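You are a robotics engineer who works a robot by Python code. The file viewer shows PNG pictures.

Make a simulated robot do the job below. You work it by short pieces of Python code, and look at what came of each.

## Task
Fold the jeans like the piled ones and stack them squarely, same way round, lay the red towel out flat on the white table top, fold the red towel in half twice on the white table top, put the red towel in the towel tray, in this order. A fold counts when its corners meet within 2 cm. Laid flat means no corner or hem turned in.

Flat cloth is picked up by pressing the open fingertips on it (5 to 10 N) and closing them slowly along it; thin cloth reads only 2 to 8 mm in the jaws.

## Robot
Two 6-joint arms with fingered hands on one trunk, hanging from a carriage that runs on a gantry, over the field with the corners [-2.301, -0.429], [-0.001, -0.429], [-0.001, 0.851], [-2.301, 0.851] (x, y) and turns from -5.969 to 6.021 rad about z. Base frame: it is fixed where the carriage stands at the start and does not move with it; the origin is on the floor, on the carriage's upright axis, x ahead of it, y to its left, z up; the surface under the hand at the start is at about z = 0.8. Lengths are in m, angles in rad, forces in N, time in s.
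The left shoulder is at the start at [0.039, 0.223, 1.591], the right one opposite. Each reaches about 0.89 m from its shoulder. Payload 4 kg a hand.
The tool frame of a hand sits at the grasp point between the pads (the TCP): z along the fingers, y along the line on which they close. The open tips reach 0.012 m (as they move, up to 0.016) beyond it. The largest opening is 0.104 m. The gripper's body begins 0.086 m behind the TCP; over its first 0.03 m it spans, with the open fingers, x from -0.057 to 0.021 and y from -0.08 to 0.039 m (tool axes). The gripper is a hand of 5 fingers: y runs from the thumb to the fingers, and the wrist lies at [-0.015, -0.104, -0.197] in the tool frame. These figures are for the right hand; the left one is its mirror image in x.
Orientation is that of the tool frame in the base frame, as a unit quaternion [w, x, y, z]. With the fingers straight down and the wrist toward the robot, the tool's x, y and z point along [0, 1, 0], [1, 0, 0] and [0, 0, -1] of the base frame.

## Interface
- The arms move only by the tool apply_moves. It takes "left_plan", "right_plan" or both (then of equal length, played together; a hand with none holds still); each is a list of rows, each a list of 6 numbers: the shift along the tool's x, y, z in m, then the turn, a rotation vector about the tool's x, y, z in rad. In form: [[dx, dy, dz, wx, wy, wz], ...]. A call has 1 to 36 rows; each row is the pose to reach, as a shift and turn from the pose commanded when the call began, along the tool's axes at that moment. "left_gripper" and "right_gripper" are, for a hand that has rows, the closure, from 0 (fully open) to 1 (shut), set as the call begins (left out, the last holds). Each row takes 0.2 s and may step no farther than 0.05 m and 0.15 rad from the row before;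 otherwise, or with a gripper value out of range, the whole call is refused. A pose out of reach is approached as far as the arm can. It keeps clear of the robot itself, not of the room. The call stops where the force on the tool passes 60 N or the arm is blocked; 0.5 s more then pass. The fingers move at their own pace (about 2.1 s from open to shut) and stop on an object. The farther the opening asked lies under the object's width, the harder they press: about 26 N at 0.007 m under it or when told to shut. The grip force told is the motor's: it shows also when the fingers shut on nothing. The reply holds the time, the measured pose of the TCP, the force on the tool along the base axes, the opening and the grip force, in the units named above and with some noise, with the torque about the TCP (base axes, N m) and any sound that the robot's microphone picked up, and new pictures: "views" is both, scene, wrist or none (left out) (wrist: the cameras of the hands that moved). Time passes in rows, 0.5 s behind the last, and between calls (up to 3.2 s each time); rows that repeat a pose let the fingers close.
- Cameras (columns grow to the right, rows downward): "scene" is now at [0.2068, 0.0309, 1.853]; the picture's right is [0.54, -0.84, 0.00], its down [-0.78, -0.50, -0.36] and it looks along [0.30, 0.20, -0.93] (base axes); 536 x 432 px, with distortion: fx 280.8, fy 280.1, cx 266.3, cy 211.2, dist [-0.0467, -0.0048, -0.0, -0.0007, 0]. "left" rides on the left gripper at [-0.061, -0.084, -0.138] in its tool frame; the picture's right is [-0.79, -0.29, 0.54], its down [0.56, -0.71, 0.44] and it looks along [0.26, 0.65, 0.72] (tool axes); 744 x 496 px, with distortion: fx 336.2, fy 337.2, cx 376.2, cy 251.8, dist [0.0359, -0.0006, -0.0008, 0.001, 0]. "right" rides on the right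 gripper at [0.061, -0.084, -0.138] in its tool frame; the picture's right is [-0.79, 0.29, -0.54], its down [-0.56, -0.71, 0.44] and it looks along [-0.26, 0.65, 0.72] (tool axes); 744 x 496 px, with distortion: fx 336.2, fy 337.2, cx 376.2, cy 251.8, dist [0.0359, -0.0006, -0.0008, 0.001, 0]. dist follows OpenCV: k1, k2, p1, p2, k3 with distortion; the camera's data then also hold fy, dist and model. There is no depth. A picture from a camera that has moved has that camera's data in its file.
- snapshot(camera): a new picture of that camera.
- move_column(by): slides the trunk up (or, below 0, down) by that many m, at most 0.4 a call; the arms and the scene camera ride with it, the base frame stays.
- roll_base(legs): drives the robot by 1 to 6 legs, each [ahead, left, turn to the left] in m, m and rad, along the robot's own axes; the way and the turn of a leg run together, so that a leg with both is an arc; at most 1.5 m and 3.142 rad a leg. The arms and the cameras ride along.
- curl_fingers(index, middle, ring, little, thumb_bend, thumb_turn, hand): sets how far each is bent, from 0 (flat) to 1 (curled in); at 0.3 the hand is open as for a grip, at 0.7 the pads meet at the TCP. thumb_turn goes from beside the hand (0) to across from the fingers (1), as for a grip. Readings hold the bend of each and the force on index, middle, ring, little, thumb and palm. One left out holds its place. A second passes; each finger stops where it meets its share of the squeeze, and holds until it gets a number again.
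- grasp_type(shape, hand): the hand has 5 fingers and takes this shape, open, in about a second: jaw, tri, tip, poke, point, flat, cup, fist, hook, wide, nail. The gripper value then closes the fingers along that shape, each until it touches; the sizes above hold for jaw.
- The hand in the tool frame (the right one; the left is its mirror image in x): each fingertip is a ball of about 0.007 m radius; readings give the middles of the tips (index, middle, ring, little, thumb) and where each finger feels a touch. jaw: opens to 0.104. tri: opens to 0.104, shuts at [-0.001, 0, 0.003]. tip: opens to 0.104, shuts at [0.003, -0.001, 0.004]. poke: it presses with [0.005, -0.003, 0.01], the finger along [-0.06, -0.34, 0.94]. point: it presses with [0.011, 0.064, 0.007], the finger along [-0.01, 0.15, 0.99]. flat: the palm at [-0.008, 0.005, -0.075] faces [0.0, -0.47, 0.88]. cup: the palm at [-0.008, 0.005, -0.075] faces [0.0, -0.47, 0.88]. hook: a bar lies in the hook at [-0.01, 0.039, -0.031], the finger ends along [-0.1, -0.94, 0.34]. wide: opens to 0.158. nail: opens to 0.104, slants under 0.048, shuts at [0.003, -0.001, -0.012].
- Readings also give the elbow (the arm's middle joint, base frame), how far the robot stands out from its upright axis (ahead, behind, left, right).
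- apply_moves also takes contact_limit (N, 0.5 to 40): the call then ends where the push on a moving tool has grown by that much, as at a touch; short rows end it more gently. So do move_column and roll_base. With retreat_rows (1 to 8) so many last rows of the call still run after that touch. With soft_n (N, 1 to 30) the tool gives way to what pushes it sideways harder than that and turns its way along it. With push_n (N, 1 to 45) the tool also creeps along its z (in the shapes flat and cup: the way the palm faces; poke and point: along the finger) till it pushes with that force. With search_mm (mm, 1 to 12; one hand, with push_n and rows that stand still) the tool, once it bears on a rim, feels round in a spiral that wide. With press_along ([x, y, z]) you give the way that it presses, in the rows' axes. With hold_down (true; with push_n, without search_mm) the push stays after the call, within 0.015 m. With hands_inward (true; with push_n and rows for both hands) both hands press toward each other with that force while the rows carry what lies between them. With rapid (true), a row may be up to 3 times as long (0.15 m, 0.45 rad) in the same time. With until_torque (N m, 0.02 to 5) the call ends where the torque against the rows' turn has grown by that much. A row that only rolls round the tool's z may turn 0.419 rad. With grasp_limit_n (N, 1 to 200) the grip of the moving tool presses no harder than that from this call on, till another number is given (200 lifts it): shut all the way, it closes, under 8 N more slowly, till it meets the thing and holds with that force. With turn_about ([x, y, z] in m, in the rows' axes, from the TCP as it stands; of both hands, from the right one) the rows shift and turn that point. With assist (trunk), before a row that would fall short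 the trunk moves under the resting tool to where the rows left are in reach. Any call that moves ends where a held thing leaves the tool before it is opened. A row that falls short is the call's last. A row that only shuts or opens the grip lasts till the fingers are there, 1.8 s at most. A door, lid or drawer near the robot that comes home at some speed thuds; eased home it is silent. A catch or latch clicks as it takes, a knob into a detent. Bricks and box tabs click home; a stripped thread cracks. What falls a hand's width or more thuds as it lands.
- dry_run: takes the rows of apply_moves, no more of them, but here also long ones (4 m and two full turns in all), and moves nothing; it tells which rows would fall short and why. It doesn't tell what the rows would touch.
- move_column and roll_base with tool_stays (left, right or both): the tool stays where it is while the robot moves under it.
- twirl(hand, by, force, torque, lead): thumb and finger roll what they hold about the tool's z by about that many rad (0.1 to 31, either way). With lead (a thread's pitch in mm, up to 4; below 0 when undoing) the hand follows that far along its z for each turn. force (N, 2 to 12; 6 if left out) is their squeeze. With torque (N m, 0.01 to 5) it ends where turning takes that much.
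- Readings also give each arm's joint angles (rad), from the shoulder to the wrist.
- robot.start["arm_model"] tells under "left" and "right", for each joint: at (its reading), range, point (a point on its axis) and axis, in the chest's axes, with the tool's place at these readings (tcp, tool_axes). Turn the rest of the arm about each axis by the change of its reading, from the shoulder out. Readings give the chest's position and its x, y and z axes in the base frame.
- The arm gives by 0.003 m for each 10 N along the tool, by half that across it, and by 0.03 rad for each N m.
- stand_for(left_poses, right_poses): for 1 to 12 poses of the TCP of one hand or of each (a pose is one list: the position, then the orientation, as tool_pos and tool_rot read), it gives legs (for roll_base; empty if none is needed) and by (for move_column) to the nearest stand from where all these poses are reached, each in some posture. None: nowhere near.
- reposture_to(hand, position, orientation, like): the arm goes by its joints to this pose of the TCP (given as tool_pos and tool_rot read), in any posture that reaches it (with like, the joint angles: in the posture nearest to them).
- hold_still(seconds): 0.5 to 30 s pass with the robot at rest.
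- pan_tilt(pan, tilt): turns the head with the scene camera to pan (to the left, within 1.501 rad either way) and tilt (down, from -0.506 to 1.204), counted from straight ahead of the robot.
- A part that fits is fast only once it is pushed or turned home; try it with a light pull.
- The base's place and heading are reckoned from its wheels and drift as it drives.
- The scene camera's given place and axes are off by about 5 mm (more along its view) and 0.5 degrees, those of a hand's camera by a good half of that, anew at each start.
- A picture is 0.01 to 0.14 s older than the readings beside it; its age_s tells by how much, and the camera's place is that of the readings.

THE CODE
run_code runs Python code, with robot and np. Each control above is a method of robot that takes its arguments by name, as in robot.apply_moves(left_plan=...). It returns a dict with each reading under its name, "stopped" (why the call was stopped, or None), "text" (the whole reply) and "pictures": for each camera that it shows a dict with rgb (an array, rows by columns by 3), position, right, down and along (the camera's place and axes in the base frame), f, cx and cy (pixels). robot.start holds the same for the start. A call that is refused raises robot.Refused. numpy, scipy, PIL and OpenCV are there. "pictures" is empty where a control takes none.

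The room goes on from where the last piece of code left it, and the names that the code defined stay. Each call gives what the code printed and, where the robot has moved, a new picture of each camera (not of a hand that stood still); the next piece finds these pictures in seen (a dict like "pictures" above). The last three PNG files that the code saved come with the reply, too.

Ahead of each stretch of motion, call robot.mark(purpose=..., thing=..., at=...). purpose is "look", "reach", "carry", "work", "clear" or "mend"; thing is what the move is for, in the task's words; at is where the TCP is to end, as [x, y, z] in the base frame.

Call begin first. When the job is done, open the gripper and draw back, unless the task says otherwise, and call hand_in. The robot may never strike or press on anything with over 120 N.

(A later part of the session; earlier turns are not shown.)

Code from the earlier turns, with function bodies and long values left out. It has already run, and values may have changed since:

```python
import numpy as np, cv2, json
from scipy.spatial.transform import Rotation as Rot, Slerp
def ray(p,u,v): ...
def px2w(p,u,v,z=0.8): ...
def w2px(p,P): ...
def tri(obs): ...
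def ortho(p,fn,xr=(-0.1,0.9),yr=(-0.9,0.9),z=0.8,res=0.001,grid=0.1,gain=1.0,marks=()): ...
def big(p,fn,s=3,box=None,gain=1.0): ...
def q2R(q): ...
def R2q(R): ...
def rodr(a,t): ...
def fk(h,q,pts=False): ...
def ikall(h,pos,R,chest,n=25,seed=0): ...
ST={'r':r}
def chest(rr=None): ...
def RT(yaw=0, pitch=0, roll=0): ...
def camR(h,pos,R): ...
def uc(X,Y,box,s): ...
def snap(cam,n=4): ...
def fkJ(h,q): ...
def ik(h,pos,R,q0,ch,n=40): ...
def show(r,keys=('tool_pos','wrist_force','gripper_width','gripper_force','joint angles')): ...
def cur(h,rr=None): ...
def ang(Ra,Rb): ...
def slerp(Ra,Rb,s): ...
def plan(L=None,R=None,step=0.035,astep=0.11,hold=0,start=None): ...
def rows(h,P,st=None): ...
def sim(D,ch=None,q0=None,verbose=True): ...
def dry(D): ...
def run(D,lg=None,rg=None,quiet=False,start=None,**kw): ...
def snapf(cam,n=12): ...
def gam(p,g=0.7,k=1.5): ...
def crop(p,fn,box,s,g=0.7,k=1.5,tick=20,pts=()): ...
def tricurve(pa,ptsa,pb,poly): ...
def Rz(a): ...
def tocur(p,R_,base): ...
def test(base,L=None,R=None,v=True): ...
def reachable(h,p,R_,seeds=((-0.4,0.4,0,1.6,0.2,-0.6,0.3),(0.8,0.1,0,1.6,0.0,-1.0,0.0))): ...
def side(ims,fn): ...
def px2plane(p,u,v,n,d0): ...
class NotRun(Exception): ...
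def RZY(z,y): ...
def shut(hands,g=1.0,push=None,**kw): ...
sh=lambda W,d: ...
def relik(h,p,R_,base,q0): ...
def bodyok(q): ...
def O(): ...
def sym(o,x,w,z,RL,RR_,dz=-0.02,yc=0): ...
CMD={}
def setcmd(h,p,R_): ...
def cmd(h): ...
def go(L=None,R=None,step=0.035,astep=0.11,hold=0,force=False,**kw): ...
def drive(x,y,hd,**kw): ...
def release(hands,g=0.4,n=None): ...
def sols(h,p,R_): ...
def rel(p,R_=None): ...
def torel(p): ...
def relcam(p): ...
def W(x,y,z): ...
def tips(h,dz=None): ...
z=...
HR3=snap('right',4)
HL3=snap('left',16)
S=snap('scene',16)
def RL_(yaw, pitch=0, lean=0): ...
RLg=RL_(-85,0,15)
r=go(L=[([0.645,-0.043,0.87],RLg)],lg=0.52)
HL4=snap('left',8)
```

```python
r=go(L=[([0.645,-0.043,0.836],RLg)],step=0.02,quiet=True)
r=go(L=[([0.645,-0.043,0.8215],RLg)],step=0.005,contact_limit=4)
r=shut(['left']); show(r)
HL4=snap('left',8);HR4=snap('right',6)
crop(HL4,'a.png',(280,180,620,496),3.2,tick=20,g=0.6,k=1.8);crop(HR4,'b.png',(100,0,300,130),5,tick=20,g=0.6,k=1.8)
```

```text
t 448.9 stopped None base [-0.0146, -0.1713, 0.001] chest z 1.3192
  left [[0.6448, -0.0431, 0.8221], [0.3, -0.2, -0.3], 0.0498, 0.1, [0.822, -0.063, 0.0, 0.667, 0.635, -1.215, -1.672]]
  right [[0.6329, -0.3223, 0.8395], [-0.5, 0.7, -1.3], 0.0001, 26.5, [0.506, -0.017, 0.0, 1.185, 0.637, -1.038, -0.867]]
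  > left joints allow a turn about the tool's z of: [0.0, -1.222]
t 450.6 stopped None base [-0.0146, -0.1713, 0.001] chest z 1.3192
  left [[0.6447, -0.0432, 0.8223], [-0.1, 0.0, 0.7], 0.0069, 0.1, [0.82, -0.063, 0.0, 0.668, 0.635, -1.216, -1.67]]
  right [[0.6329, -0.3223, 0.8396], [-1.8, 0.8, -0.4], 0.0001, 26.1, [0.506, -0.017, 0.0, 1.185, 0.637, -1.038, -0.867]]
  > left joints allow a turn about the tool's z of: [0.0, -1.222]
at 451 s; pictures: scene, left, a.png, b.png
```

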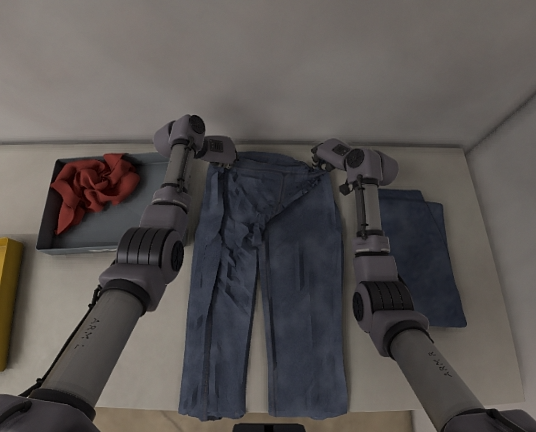

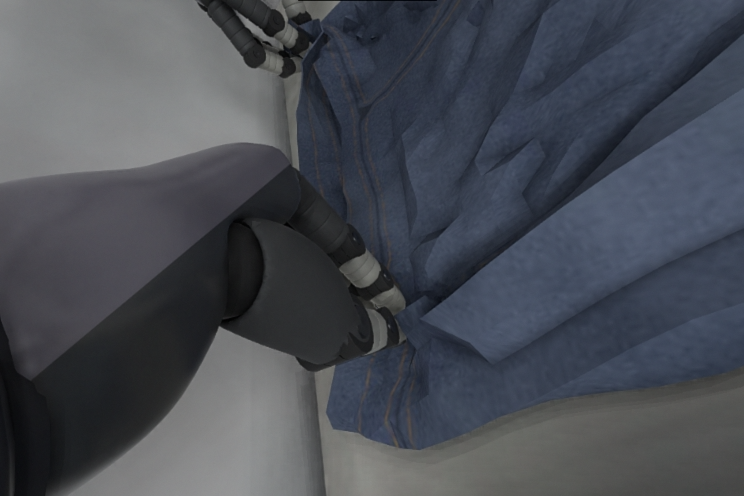

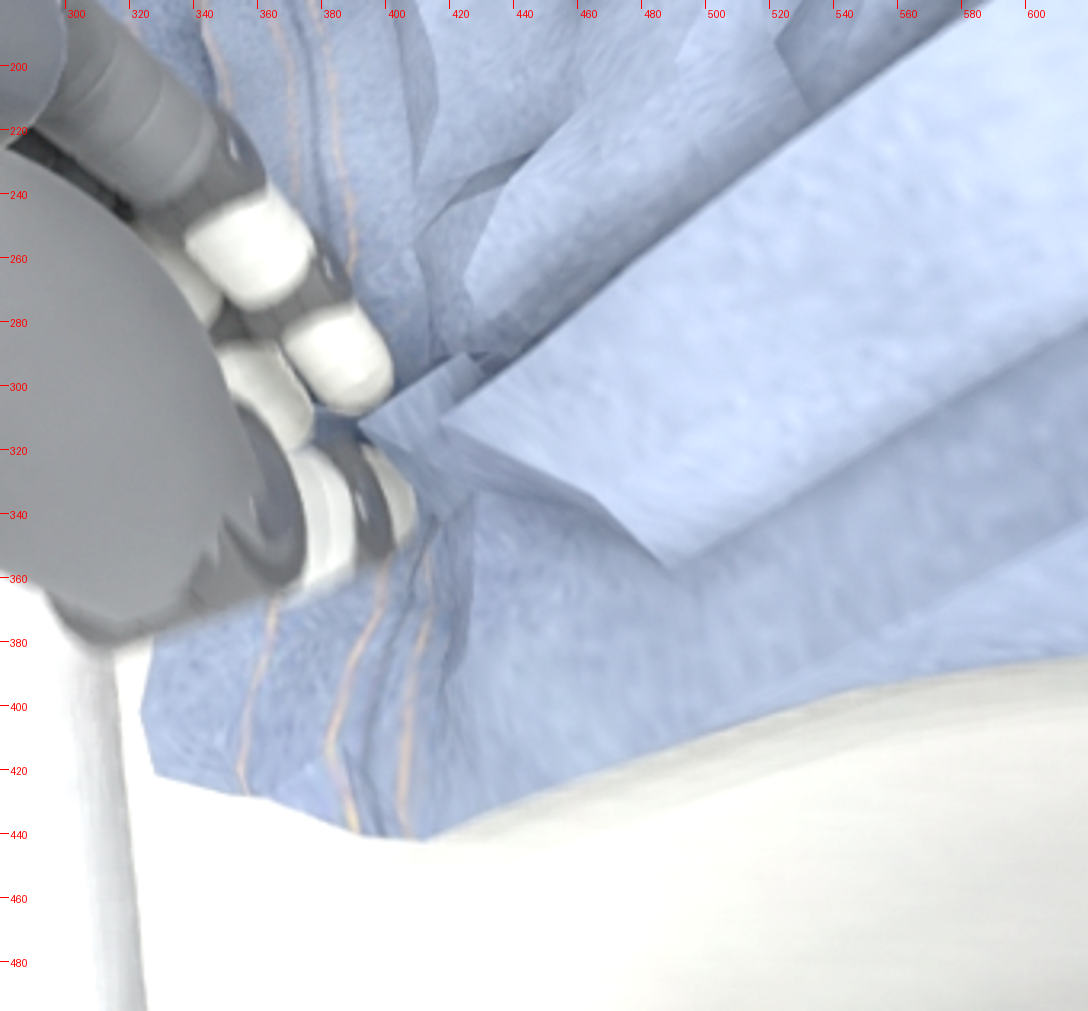

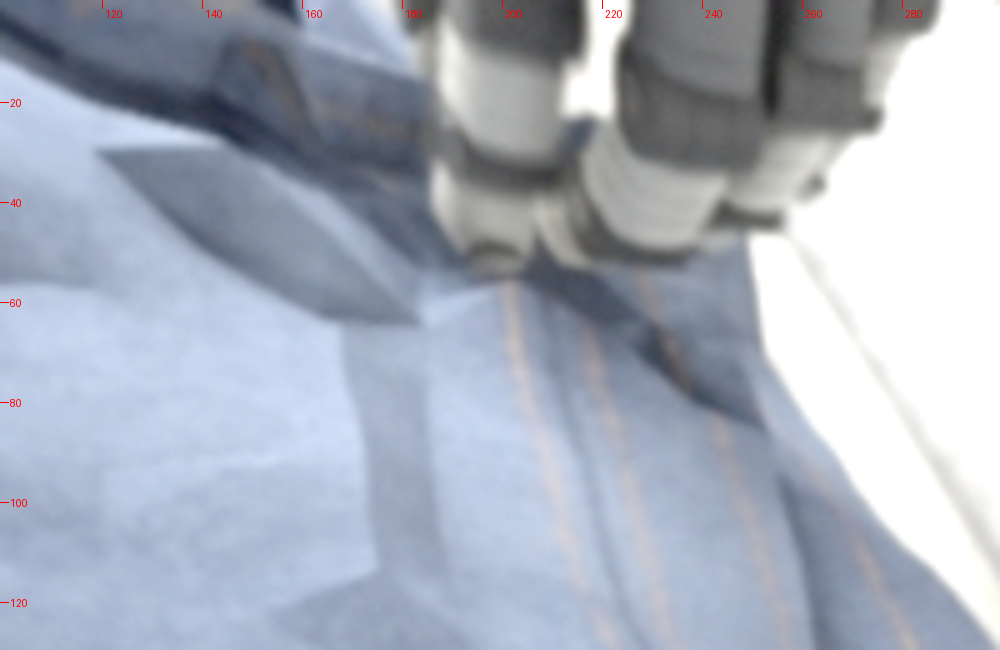

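```python
robot.mark(purpose='work',thing='jeans: spread the waist',at=[0.62,0.01,0.93])
r=go(L=[([0.645,-0.043,0.823],RLg),([0.635,-0.04,0.88],RL_(-85,5,15)),([0.62,0.0,0.94],RL_(-85,15,15))],R=[([0.633,-0.322,0.841],None),([0.63,-0.322,0.88],RT(50,18)),([0.62,-0.322,0.94],RT(58,22))],step=[0.001,0.02,0.02])
HL4=snap('left',6);HR4=snap('right',6);S=snap('scene',8)
crop(HL4,'a.png',(0,0,744,496),1.5,tick=40);crop(HR4,'b.png',(0,0,744,496),1.5,tick=40);crop(S,'c.png',(150,100,390,432),3.3,tick=20)
```

```text
t 454.2 stopped None base [-0.0146, -0.1713, 0.001] chest z 1.3192
  left [[0.621, 0.0004, 0.9391], [-0.2, 0.1, -0.6], 0.0002, 26.1, [0.691, 0.131, 0.0, 1.201, 1.03, -1.576, -1.497]]
  right [[0.6199, -0.3223, 0.9395], [-2.3, 1.0, -2.7], 0.0001, 26.0, [0.55, 0.091, 0.0, 1.393, 0.935, -1.347, -0.953]]
  > left joints allow a turn about the tool's z of: [1.047, -1.571]
  > right joints allow a turn about the tool's z of: [1.222, -1.047]
at 455 s; pictures: scene, right, left, a.png, b.png, c.png
```

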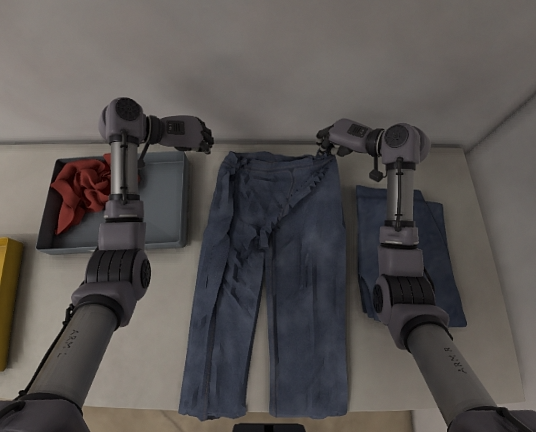

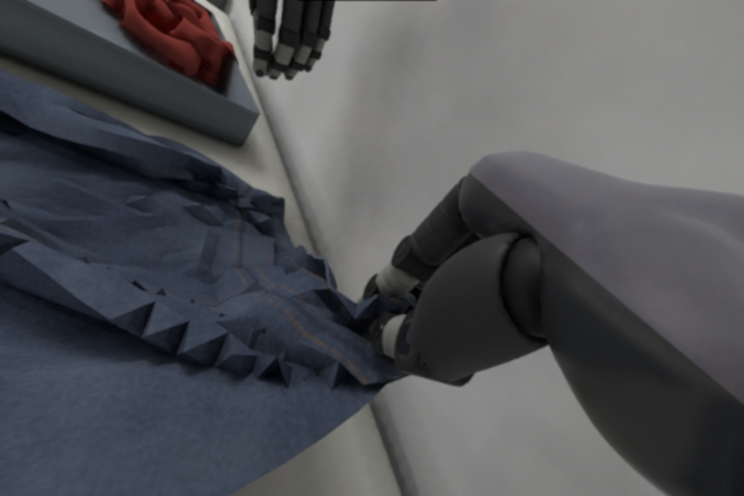

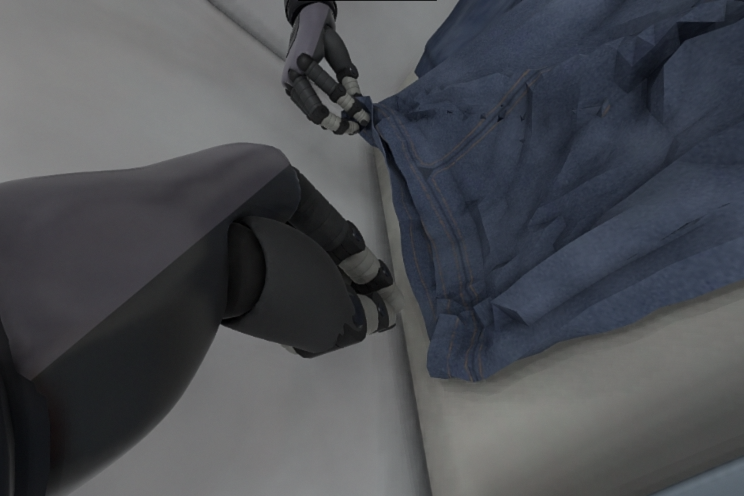

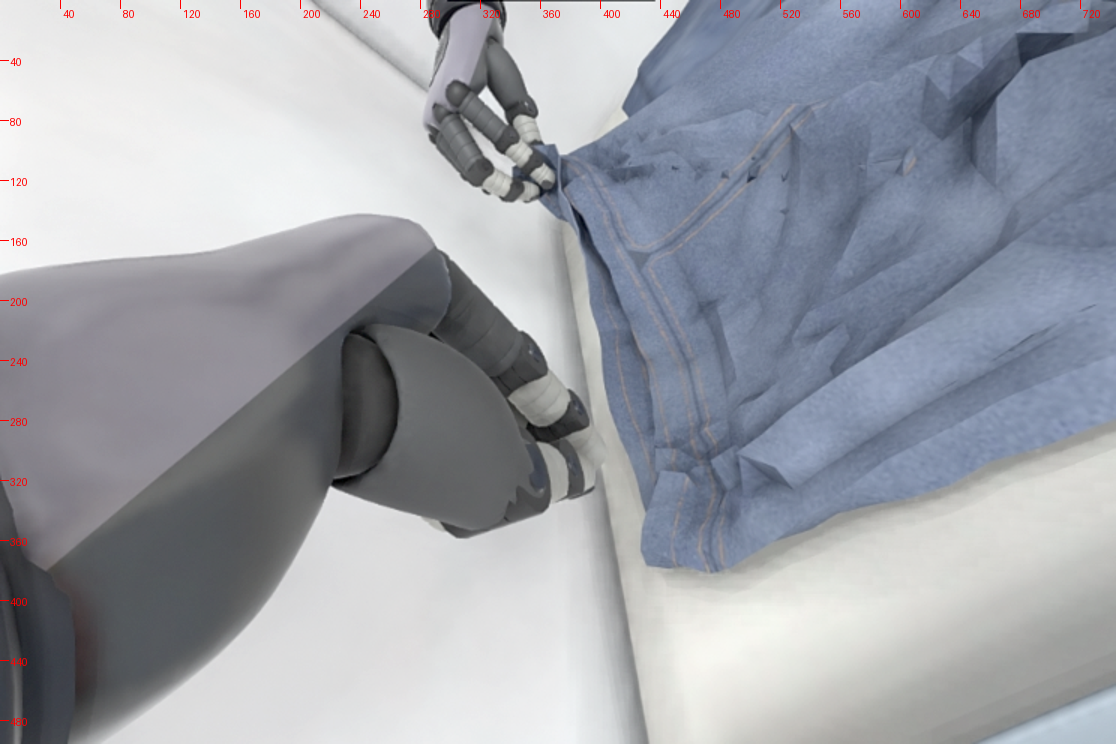

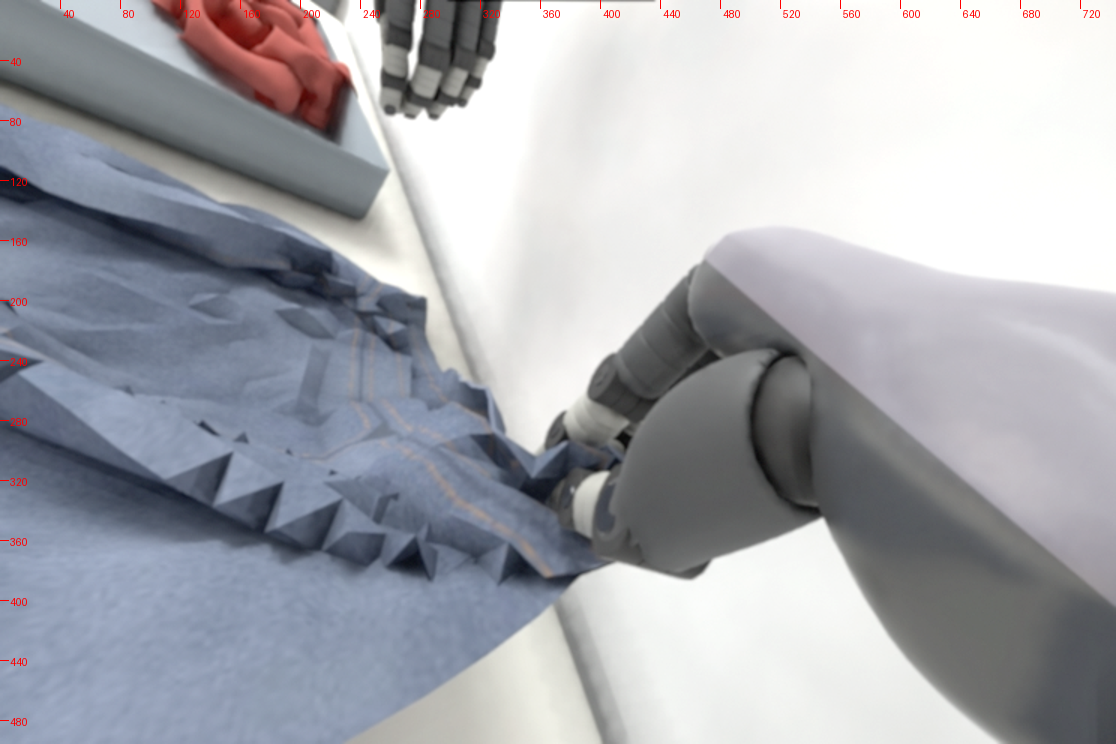

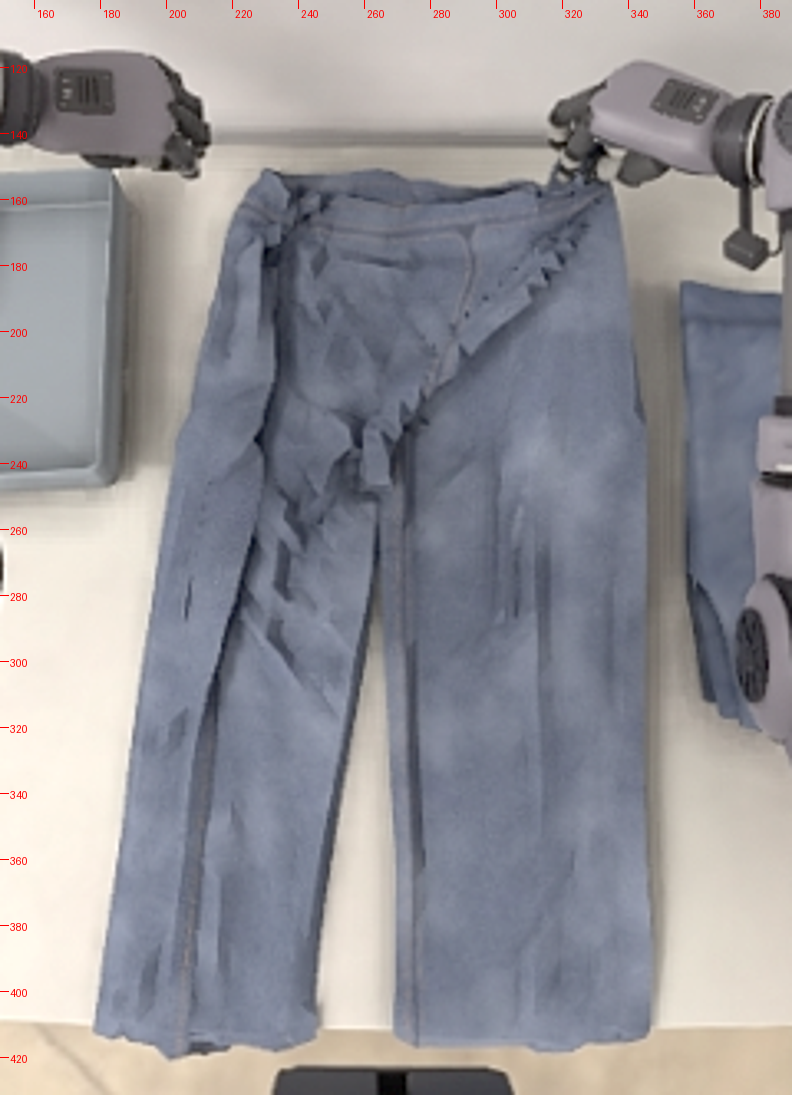

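```python
robot.mark(purpose='mend',thing='jeans: left waist corner, after an empty pinch',at=[0.65,-0.04,0.82])
RLg=RL_(-88,-2,8)
r=go(L=[([0.635,-0.02,0.92],RL_(-86,5,12)),([0.645,-0.04,0.885],RLg)],R=[([0.63,-0.33,0.88],RT(55,18)),([0.635,-0.338,0.838],RT(52,15))],lg=0.08,step=0.02)
HL4=snap('left',8);HR4=snap('right',6);S=snap('scene',8)
crop(HL4,'a.png',(280,100,680,496),2.6,tick=20,pts=tips('left',0.815),g=0.6,k=1.8);crop(HR4,'b.png',(0,0,450,420),2.2,tick=20,g=0.6,k=1.8)
ortho(gam(HL4,0.6,1.8),'c.png',(0.5,0.76),(-0.42,0.1),z=0.82,res=0.0005,grid=0.05)
```

```text
t 456.5 stopped None base [-0.0146, -0.1713, 0.001] chest z 1.3192
  left [[0.6454, -0.0421, 0.8844], [0.4, -0.6, -0.8], 0.0945, 0.1, [0.927, -0.075, 0.0, 0.682, 0.564, -1.438, -1.55]]
  right [[0.6348, -0.339, 0.8373], [-0.9, -0.2, 0.0], 0.0001, 25.8, [0.602, 0.054, 0.0, 1.04, 0.822, -1.136, -1.093]]
  > left joints allow a turn about the tool's z of: [0.0, -1.222]
  > right joints allow a turn about the tool's z of: [2.618, -0.349]
at 457 s; pictures: scene, right, left, a.png, b.png, c.png
```

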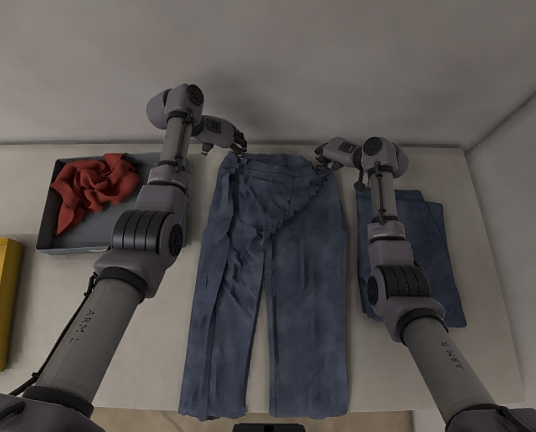

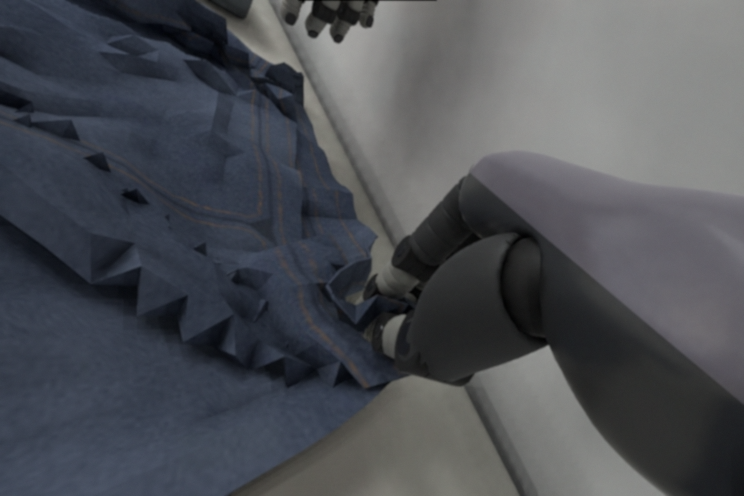

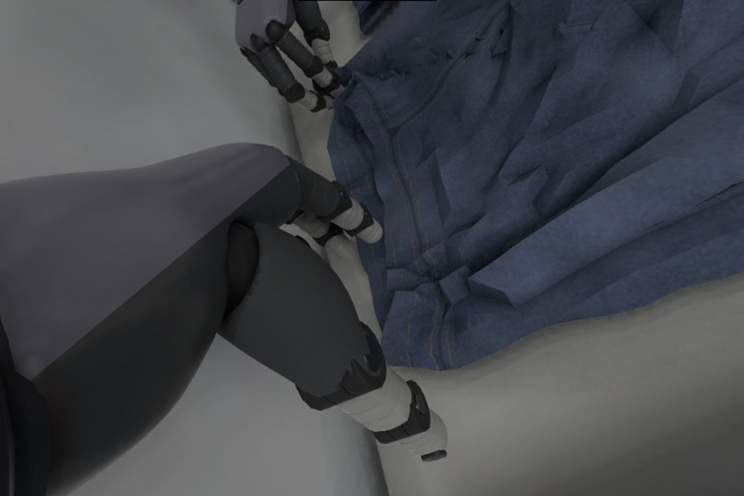

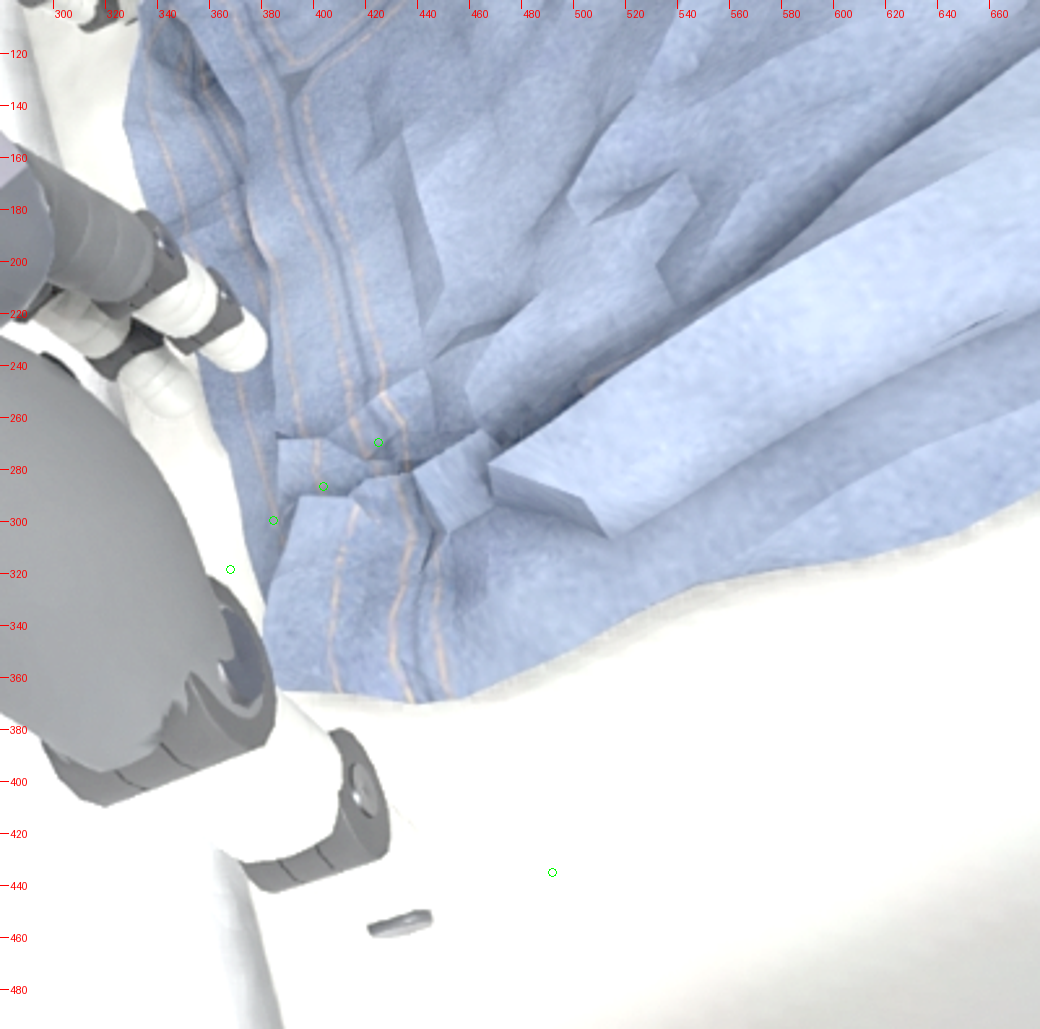

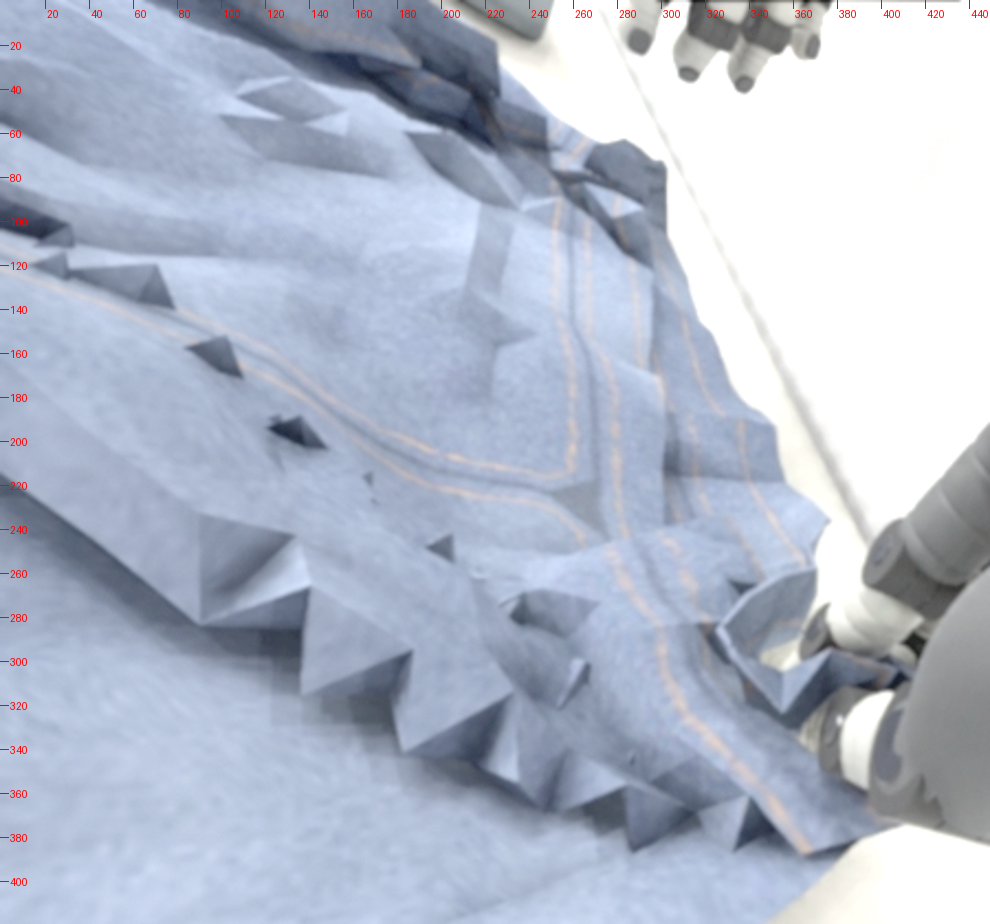

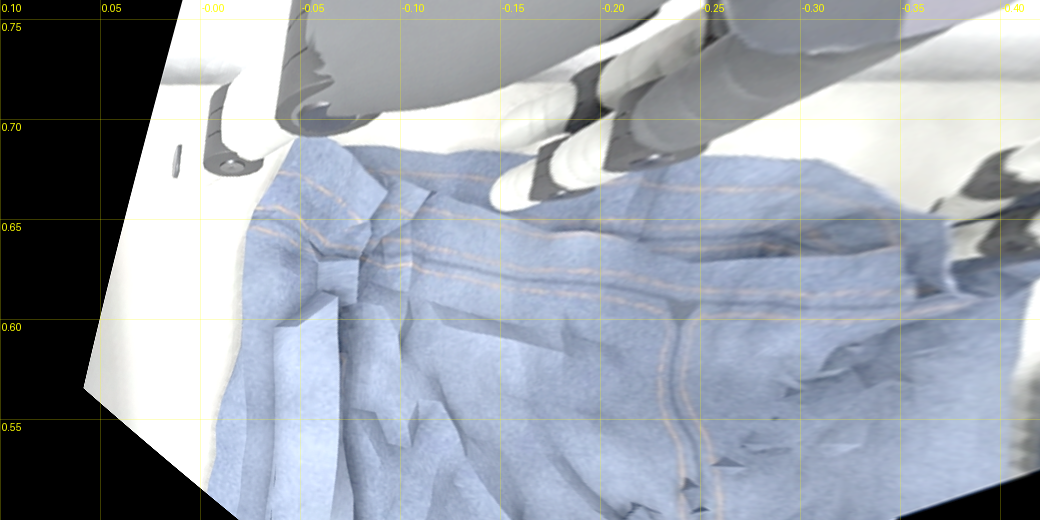

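```python
RLg=RL_(-90,-5,8)
robot.mark(purpose='work',thing='jeans: smooth the waistband',at=[0.64,-0.012,0.82])
r=go(L=[([0.634,-0.07,0.86],RLg),([0.634,-0.07,0.832],RLg)],step=0.02,quiet=True)
r=go(L=[([0.634,-0.07,0.815],RLg)],step=0.004,contact_limit=4)
z=cur('left')[0][2]
r=go(L=[([0.642,-0.012,z],RLg)],step=0.008,push_n=4)
print(r['left_finger forces'])
HL4=snap('left',8);HR4=snap('right',6)
crop(HL4,'a.png',(280,60,680,496),2.4,tick=20,g=0.6,k=1.6);crop(HR4,'b.png',(0,0,450,420),2.2,tick=20,g=0.6,k=1.6)
```

```text
sim left n 5 maxdq 0.33 end [ 1.03 -0.13  0.    0.26  0.51 -1.15 -1.68] min|q5| 1.00 bad [(2, 0.011), (3, 0.005), (4, 0.042)]
Traceback (most recent call last):
  File "code113", line 5, in <module>
    r=go(L=[([0.634,-0.07,0.815],RLg)],step=0.004,contact_limit=4)
  File "code79", line 15, in go
    sim(D); raise NotRun(d.split('\n')[0][:500])
            ^^^^^^^^^^^^^^^^^^^^^^^^^^^^^^^^^^^^
NotRun: left hand would fall short: row 3, 4, 5 (row 3: the arm is stretched; short by 0.004 m and 0.0 rad; the last pose is in reach with the trunk moved by -0.15 m; with assist the robot looks for a place from which the rows are in reach)
at 458 s; pictures: scene, left
```

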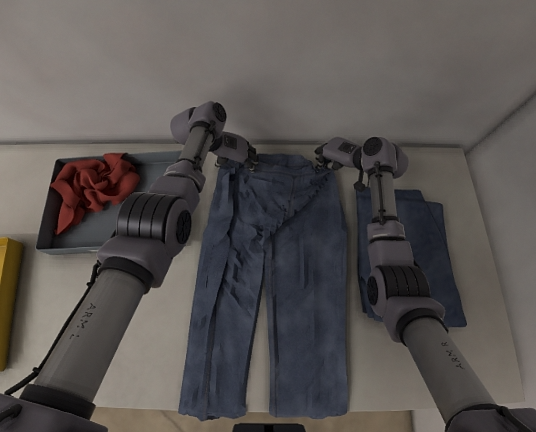

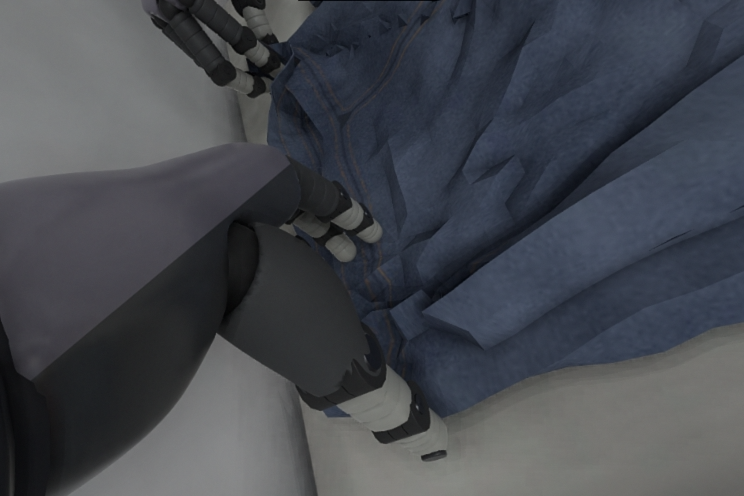

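```python
r=robot.move_column(by=-0.04,tool_stays='both'); ST['r']=r; show(r); CMD.clear()
r=go(L=[([0.634,-0.07,0.815],RLg)],step=0.004,contact_limit=4)
z=cur('left')[0][2]
r=go(L=[([0.642,-0.012,z],RLg)],step=0.008,push_n=4)
print(r['left_finger forces'])
HL4=snap('left',8);HR4=snap('right',6)
crop(HL4,'a.png',(280,60,680,496),2.4,tick=20,g=0.6,k=1.6);crop(HR4,'b.png',(0,0,450,420),2.2,tick=20,g=0.6,k=1.6)
```

```text
t 459.6 stopped None base [-0.0147, -0.1713, 0.001] chest z 1.2795
  left [[0.635, -0.0719, 0.8319], [-0.2, -0.1, 0.5], 0.0945, 0.1, [0.892, -0.147, 0.0, 0.709, 0.459, -1.424, -1.532]]
  right [[0.636, -0.3381, 0.8375], [-1.5, 0.0, -0.1], 0.0001, 26.1, [0.586, 0.054, 0.0, 1.189, 0.782, -1.227, -0.99]]
t 461.4 stopped stopped in row 5 (left hand): the force on the tool changed by as much as was asked; the commanded pose now lies on the row's line, as far along as the tool got base [-0.0146, -0.1713, 0.001] chest z 1.2795
  left [[0.6334, -0.0703, 0.8186], [-0.3, 0.6, 2.4], 0.0956, 0.0, [0.902, -0.141, 0.0, 0.648, 0.471, -1.381, -1.559]]
  right [[0.6363, -0.337, 0.8379], [-2.2, 1.5, -0.7], 0.0001, 26.4, [0.586, 0.054, 0.0, 1.187, 0.782, -1.227, -0.99]]
  > left joints allow a turn about the tool's z of: [0.0, -0.873]
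  > stopped in row 5 (left hand): the force on the tool changed by as much as was asked; the commanded pose now lies on the row's line, as far along as the tool got
t 463.5 stopped None base [-0.0146, -0.1713, 0.001] chest z 1.2795
  left [[0.6424, -0.012, 0.8191], [-0.2, -0.5, 4.0], 0.0962, 0.0, [0.955, -0.045, 0.0, 0.56, 0.538, -1.379, -1.642]]
  right [[0.6363, -0.3368, 0.8378], [-2.3, 1.9, -0.3], 0.0001, 26.1, [0.586, 0.054, 0.0, 1.185, 0.782, -1.225, -0.99]]
  > left joints allow a turn about the tool's z of: [0.0, -1.396]
[0.1, 0.1, 0.0, 0.0, 0.0, 0.0]
at 464 s; pictures: scene, left, a.png, b.png
```

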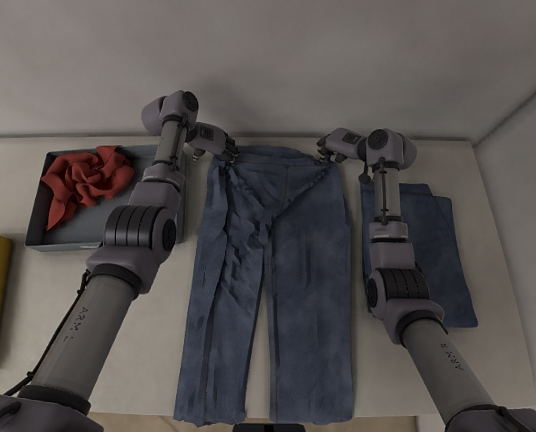

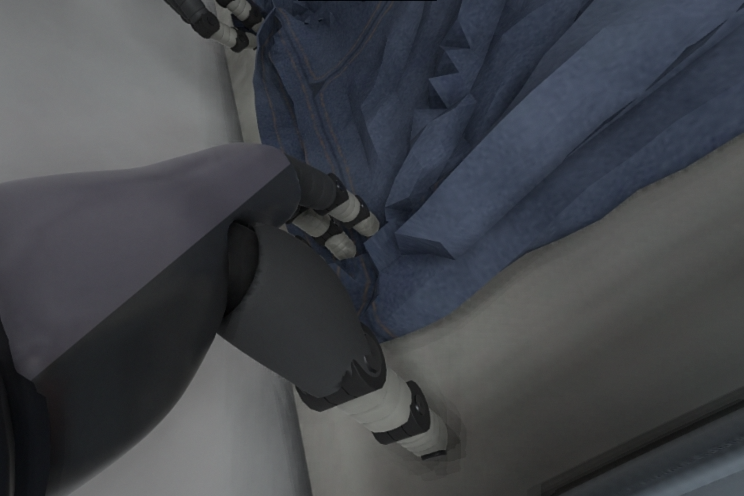

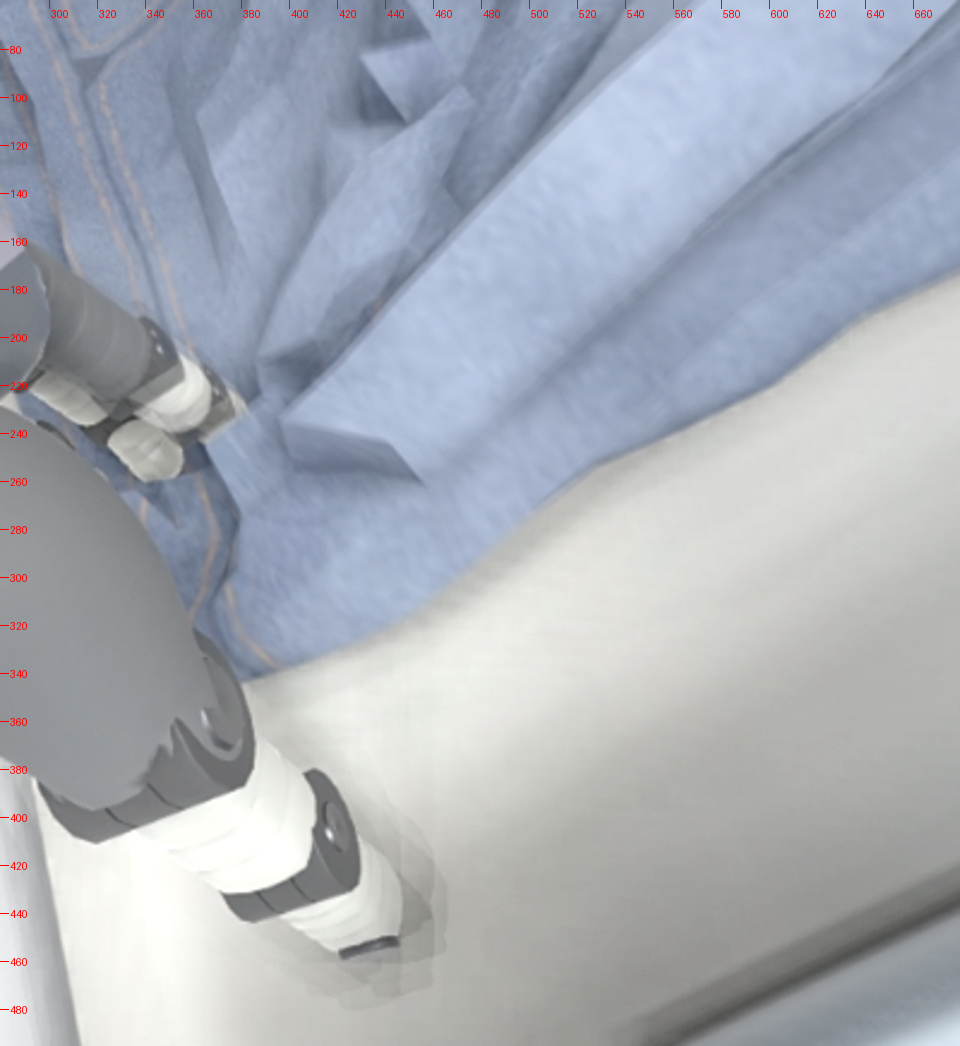

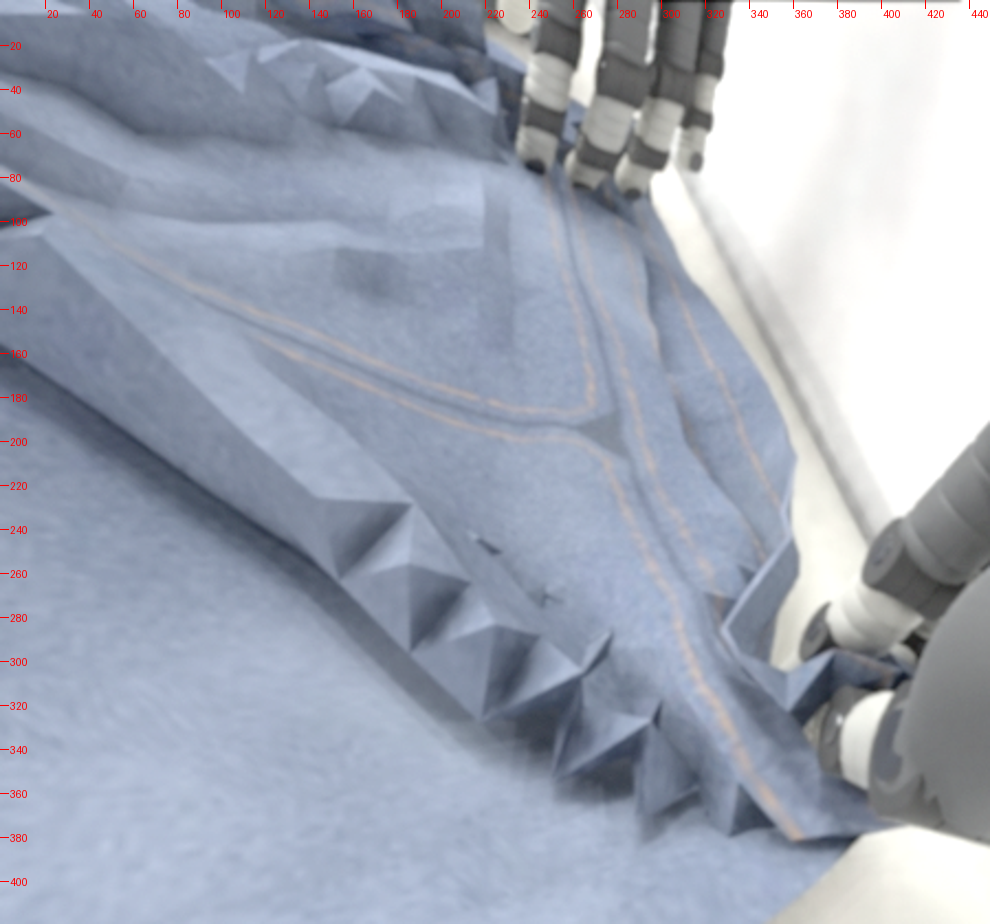

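```python
robot.mark(purpose='clear',thing='jeans: right waist corner',at=[0.60,-0.35,0.94])
r=release(['right'],0.4)
r=go(R=[([0.632,-0.345,0.875],RT(55,12)),([0.60,-0.36,0.95],RT(62,8))],step=0.025)
HL4=snap('left',6);HR4=snap('right',8);S=snap('scene',8)
crop(HR4,'a.png',(0,0,744,496),1.7,tick=40,g=0.6,k=1.6)
ortho(gam(HR4,0.6,1.6),'b.png',(0.35,0.76),(-0.46,0.1),z=0.82,res=0.0005,grid=0.05)
ortho(gam(S,0.6,1.5),'c.png',(-0.06,0.76),(-0.5,0.15),z=0.815,res=0.0008,grid=0.05)
```

```text
t 468.7 stopped None base [-0.0146, -0.1713, 0.001] chest z 1.2795
  left [[0.6427, -0.0119, 0.8194], [-0.2, -0.7, 1.6], 0.0958, 0.1, [0.951, -0.047, 0.0, 0.567, 0.534, -1.382, -1.639]]
  right [[0.5993, -0.3603, 0.9499], [0.0, 0.2, -0.6], 0.0632, 0.1, [0.648, 0.101, 0.0, 1.487, 0.78, -1.679, -0.855]]
  > right joints allow a turn about the tool's z of: [1.396, -0.873]
at 469 s; pictures: scene, right, left, a.png, b.png, c.png
```

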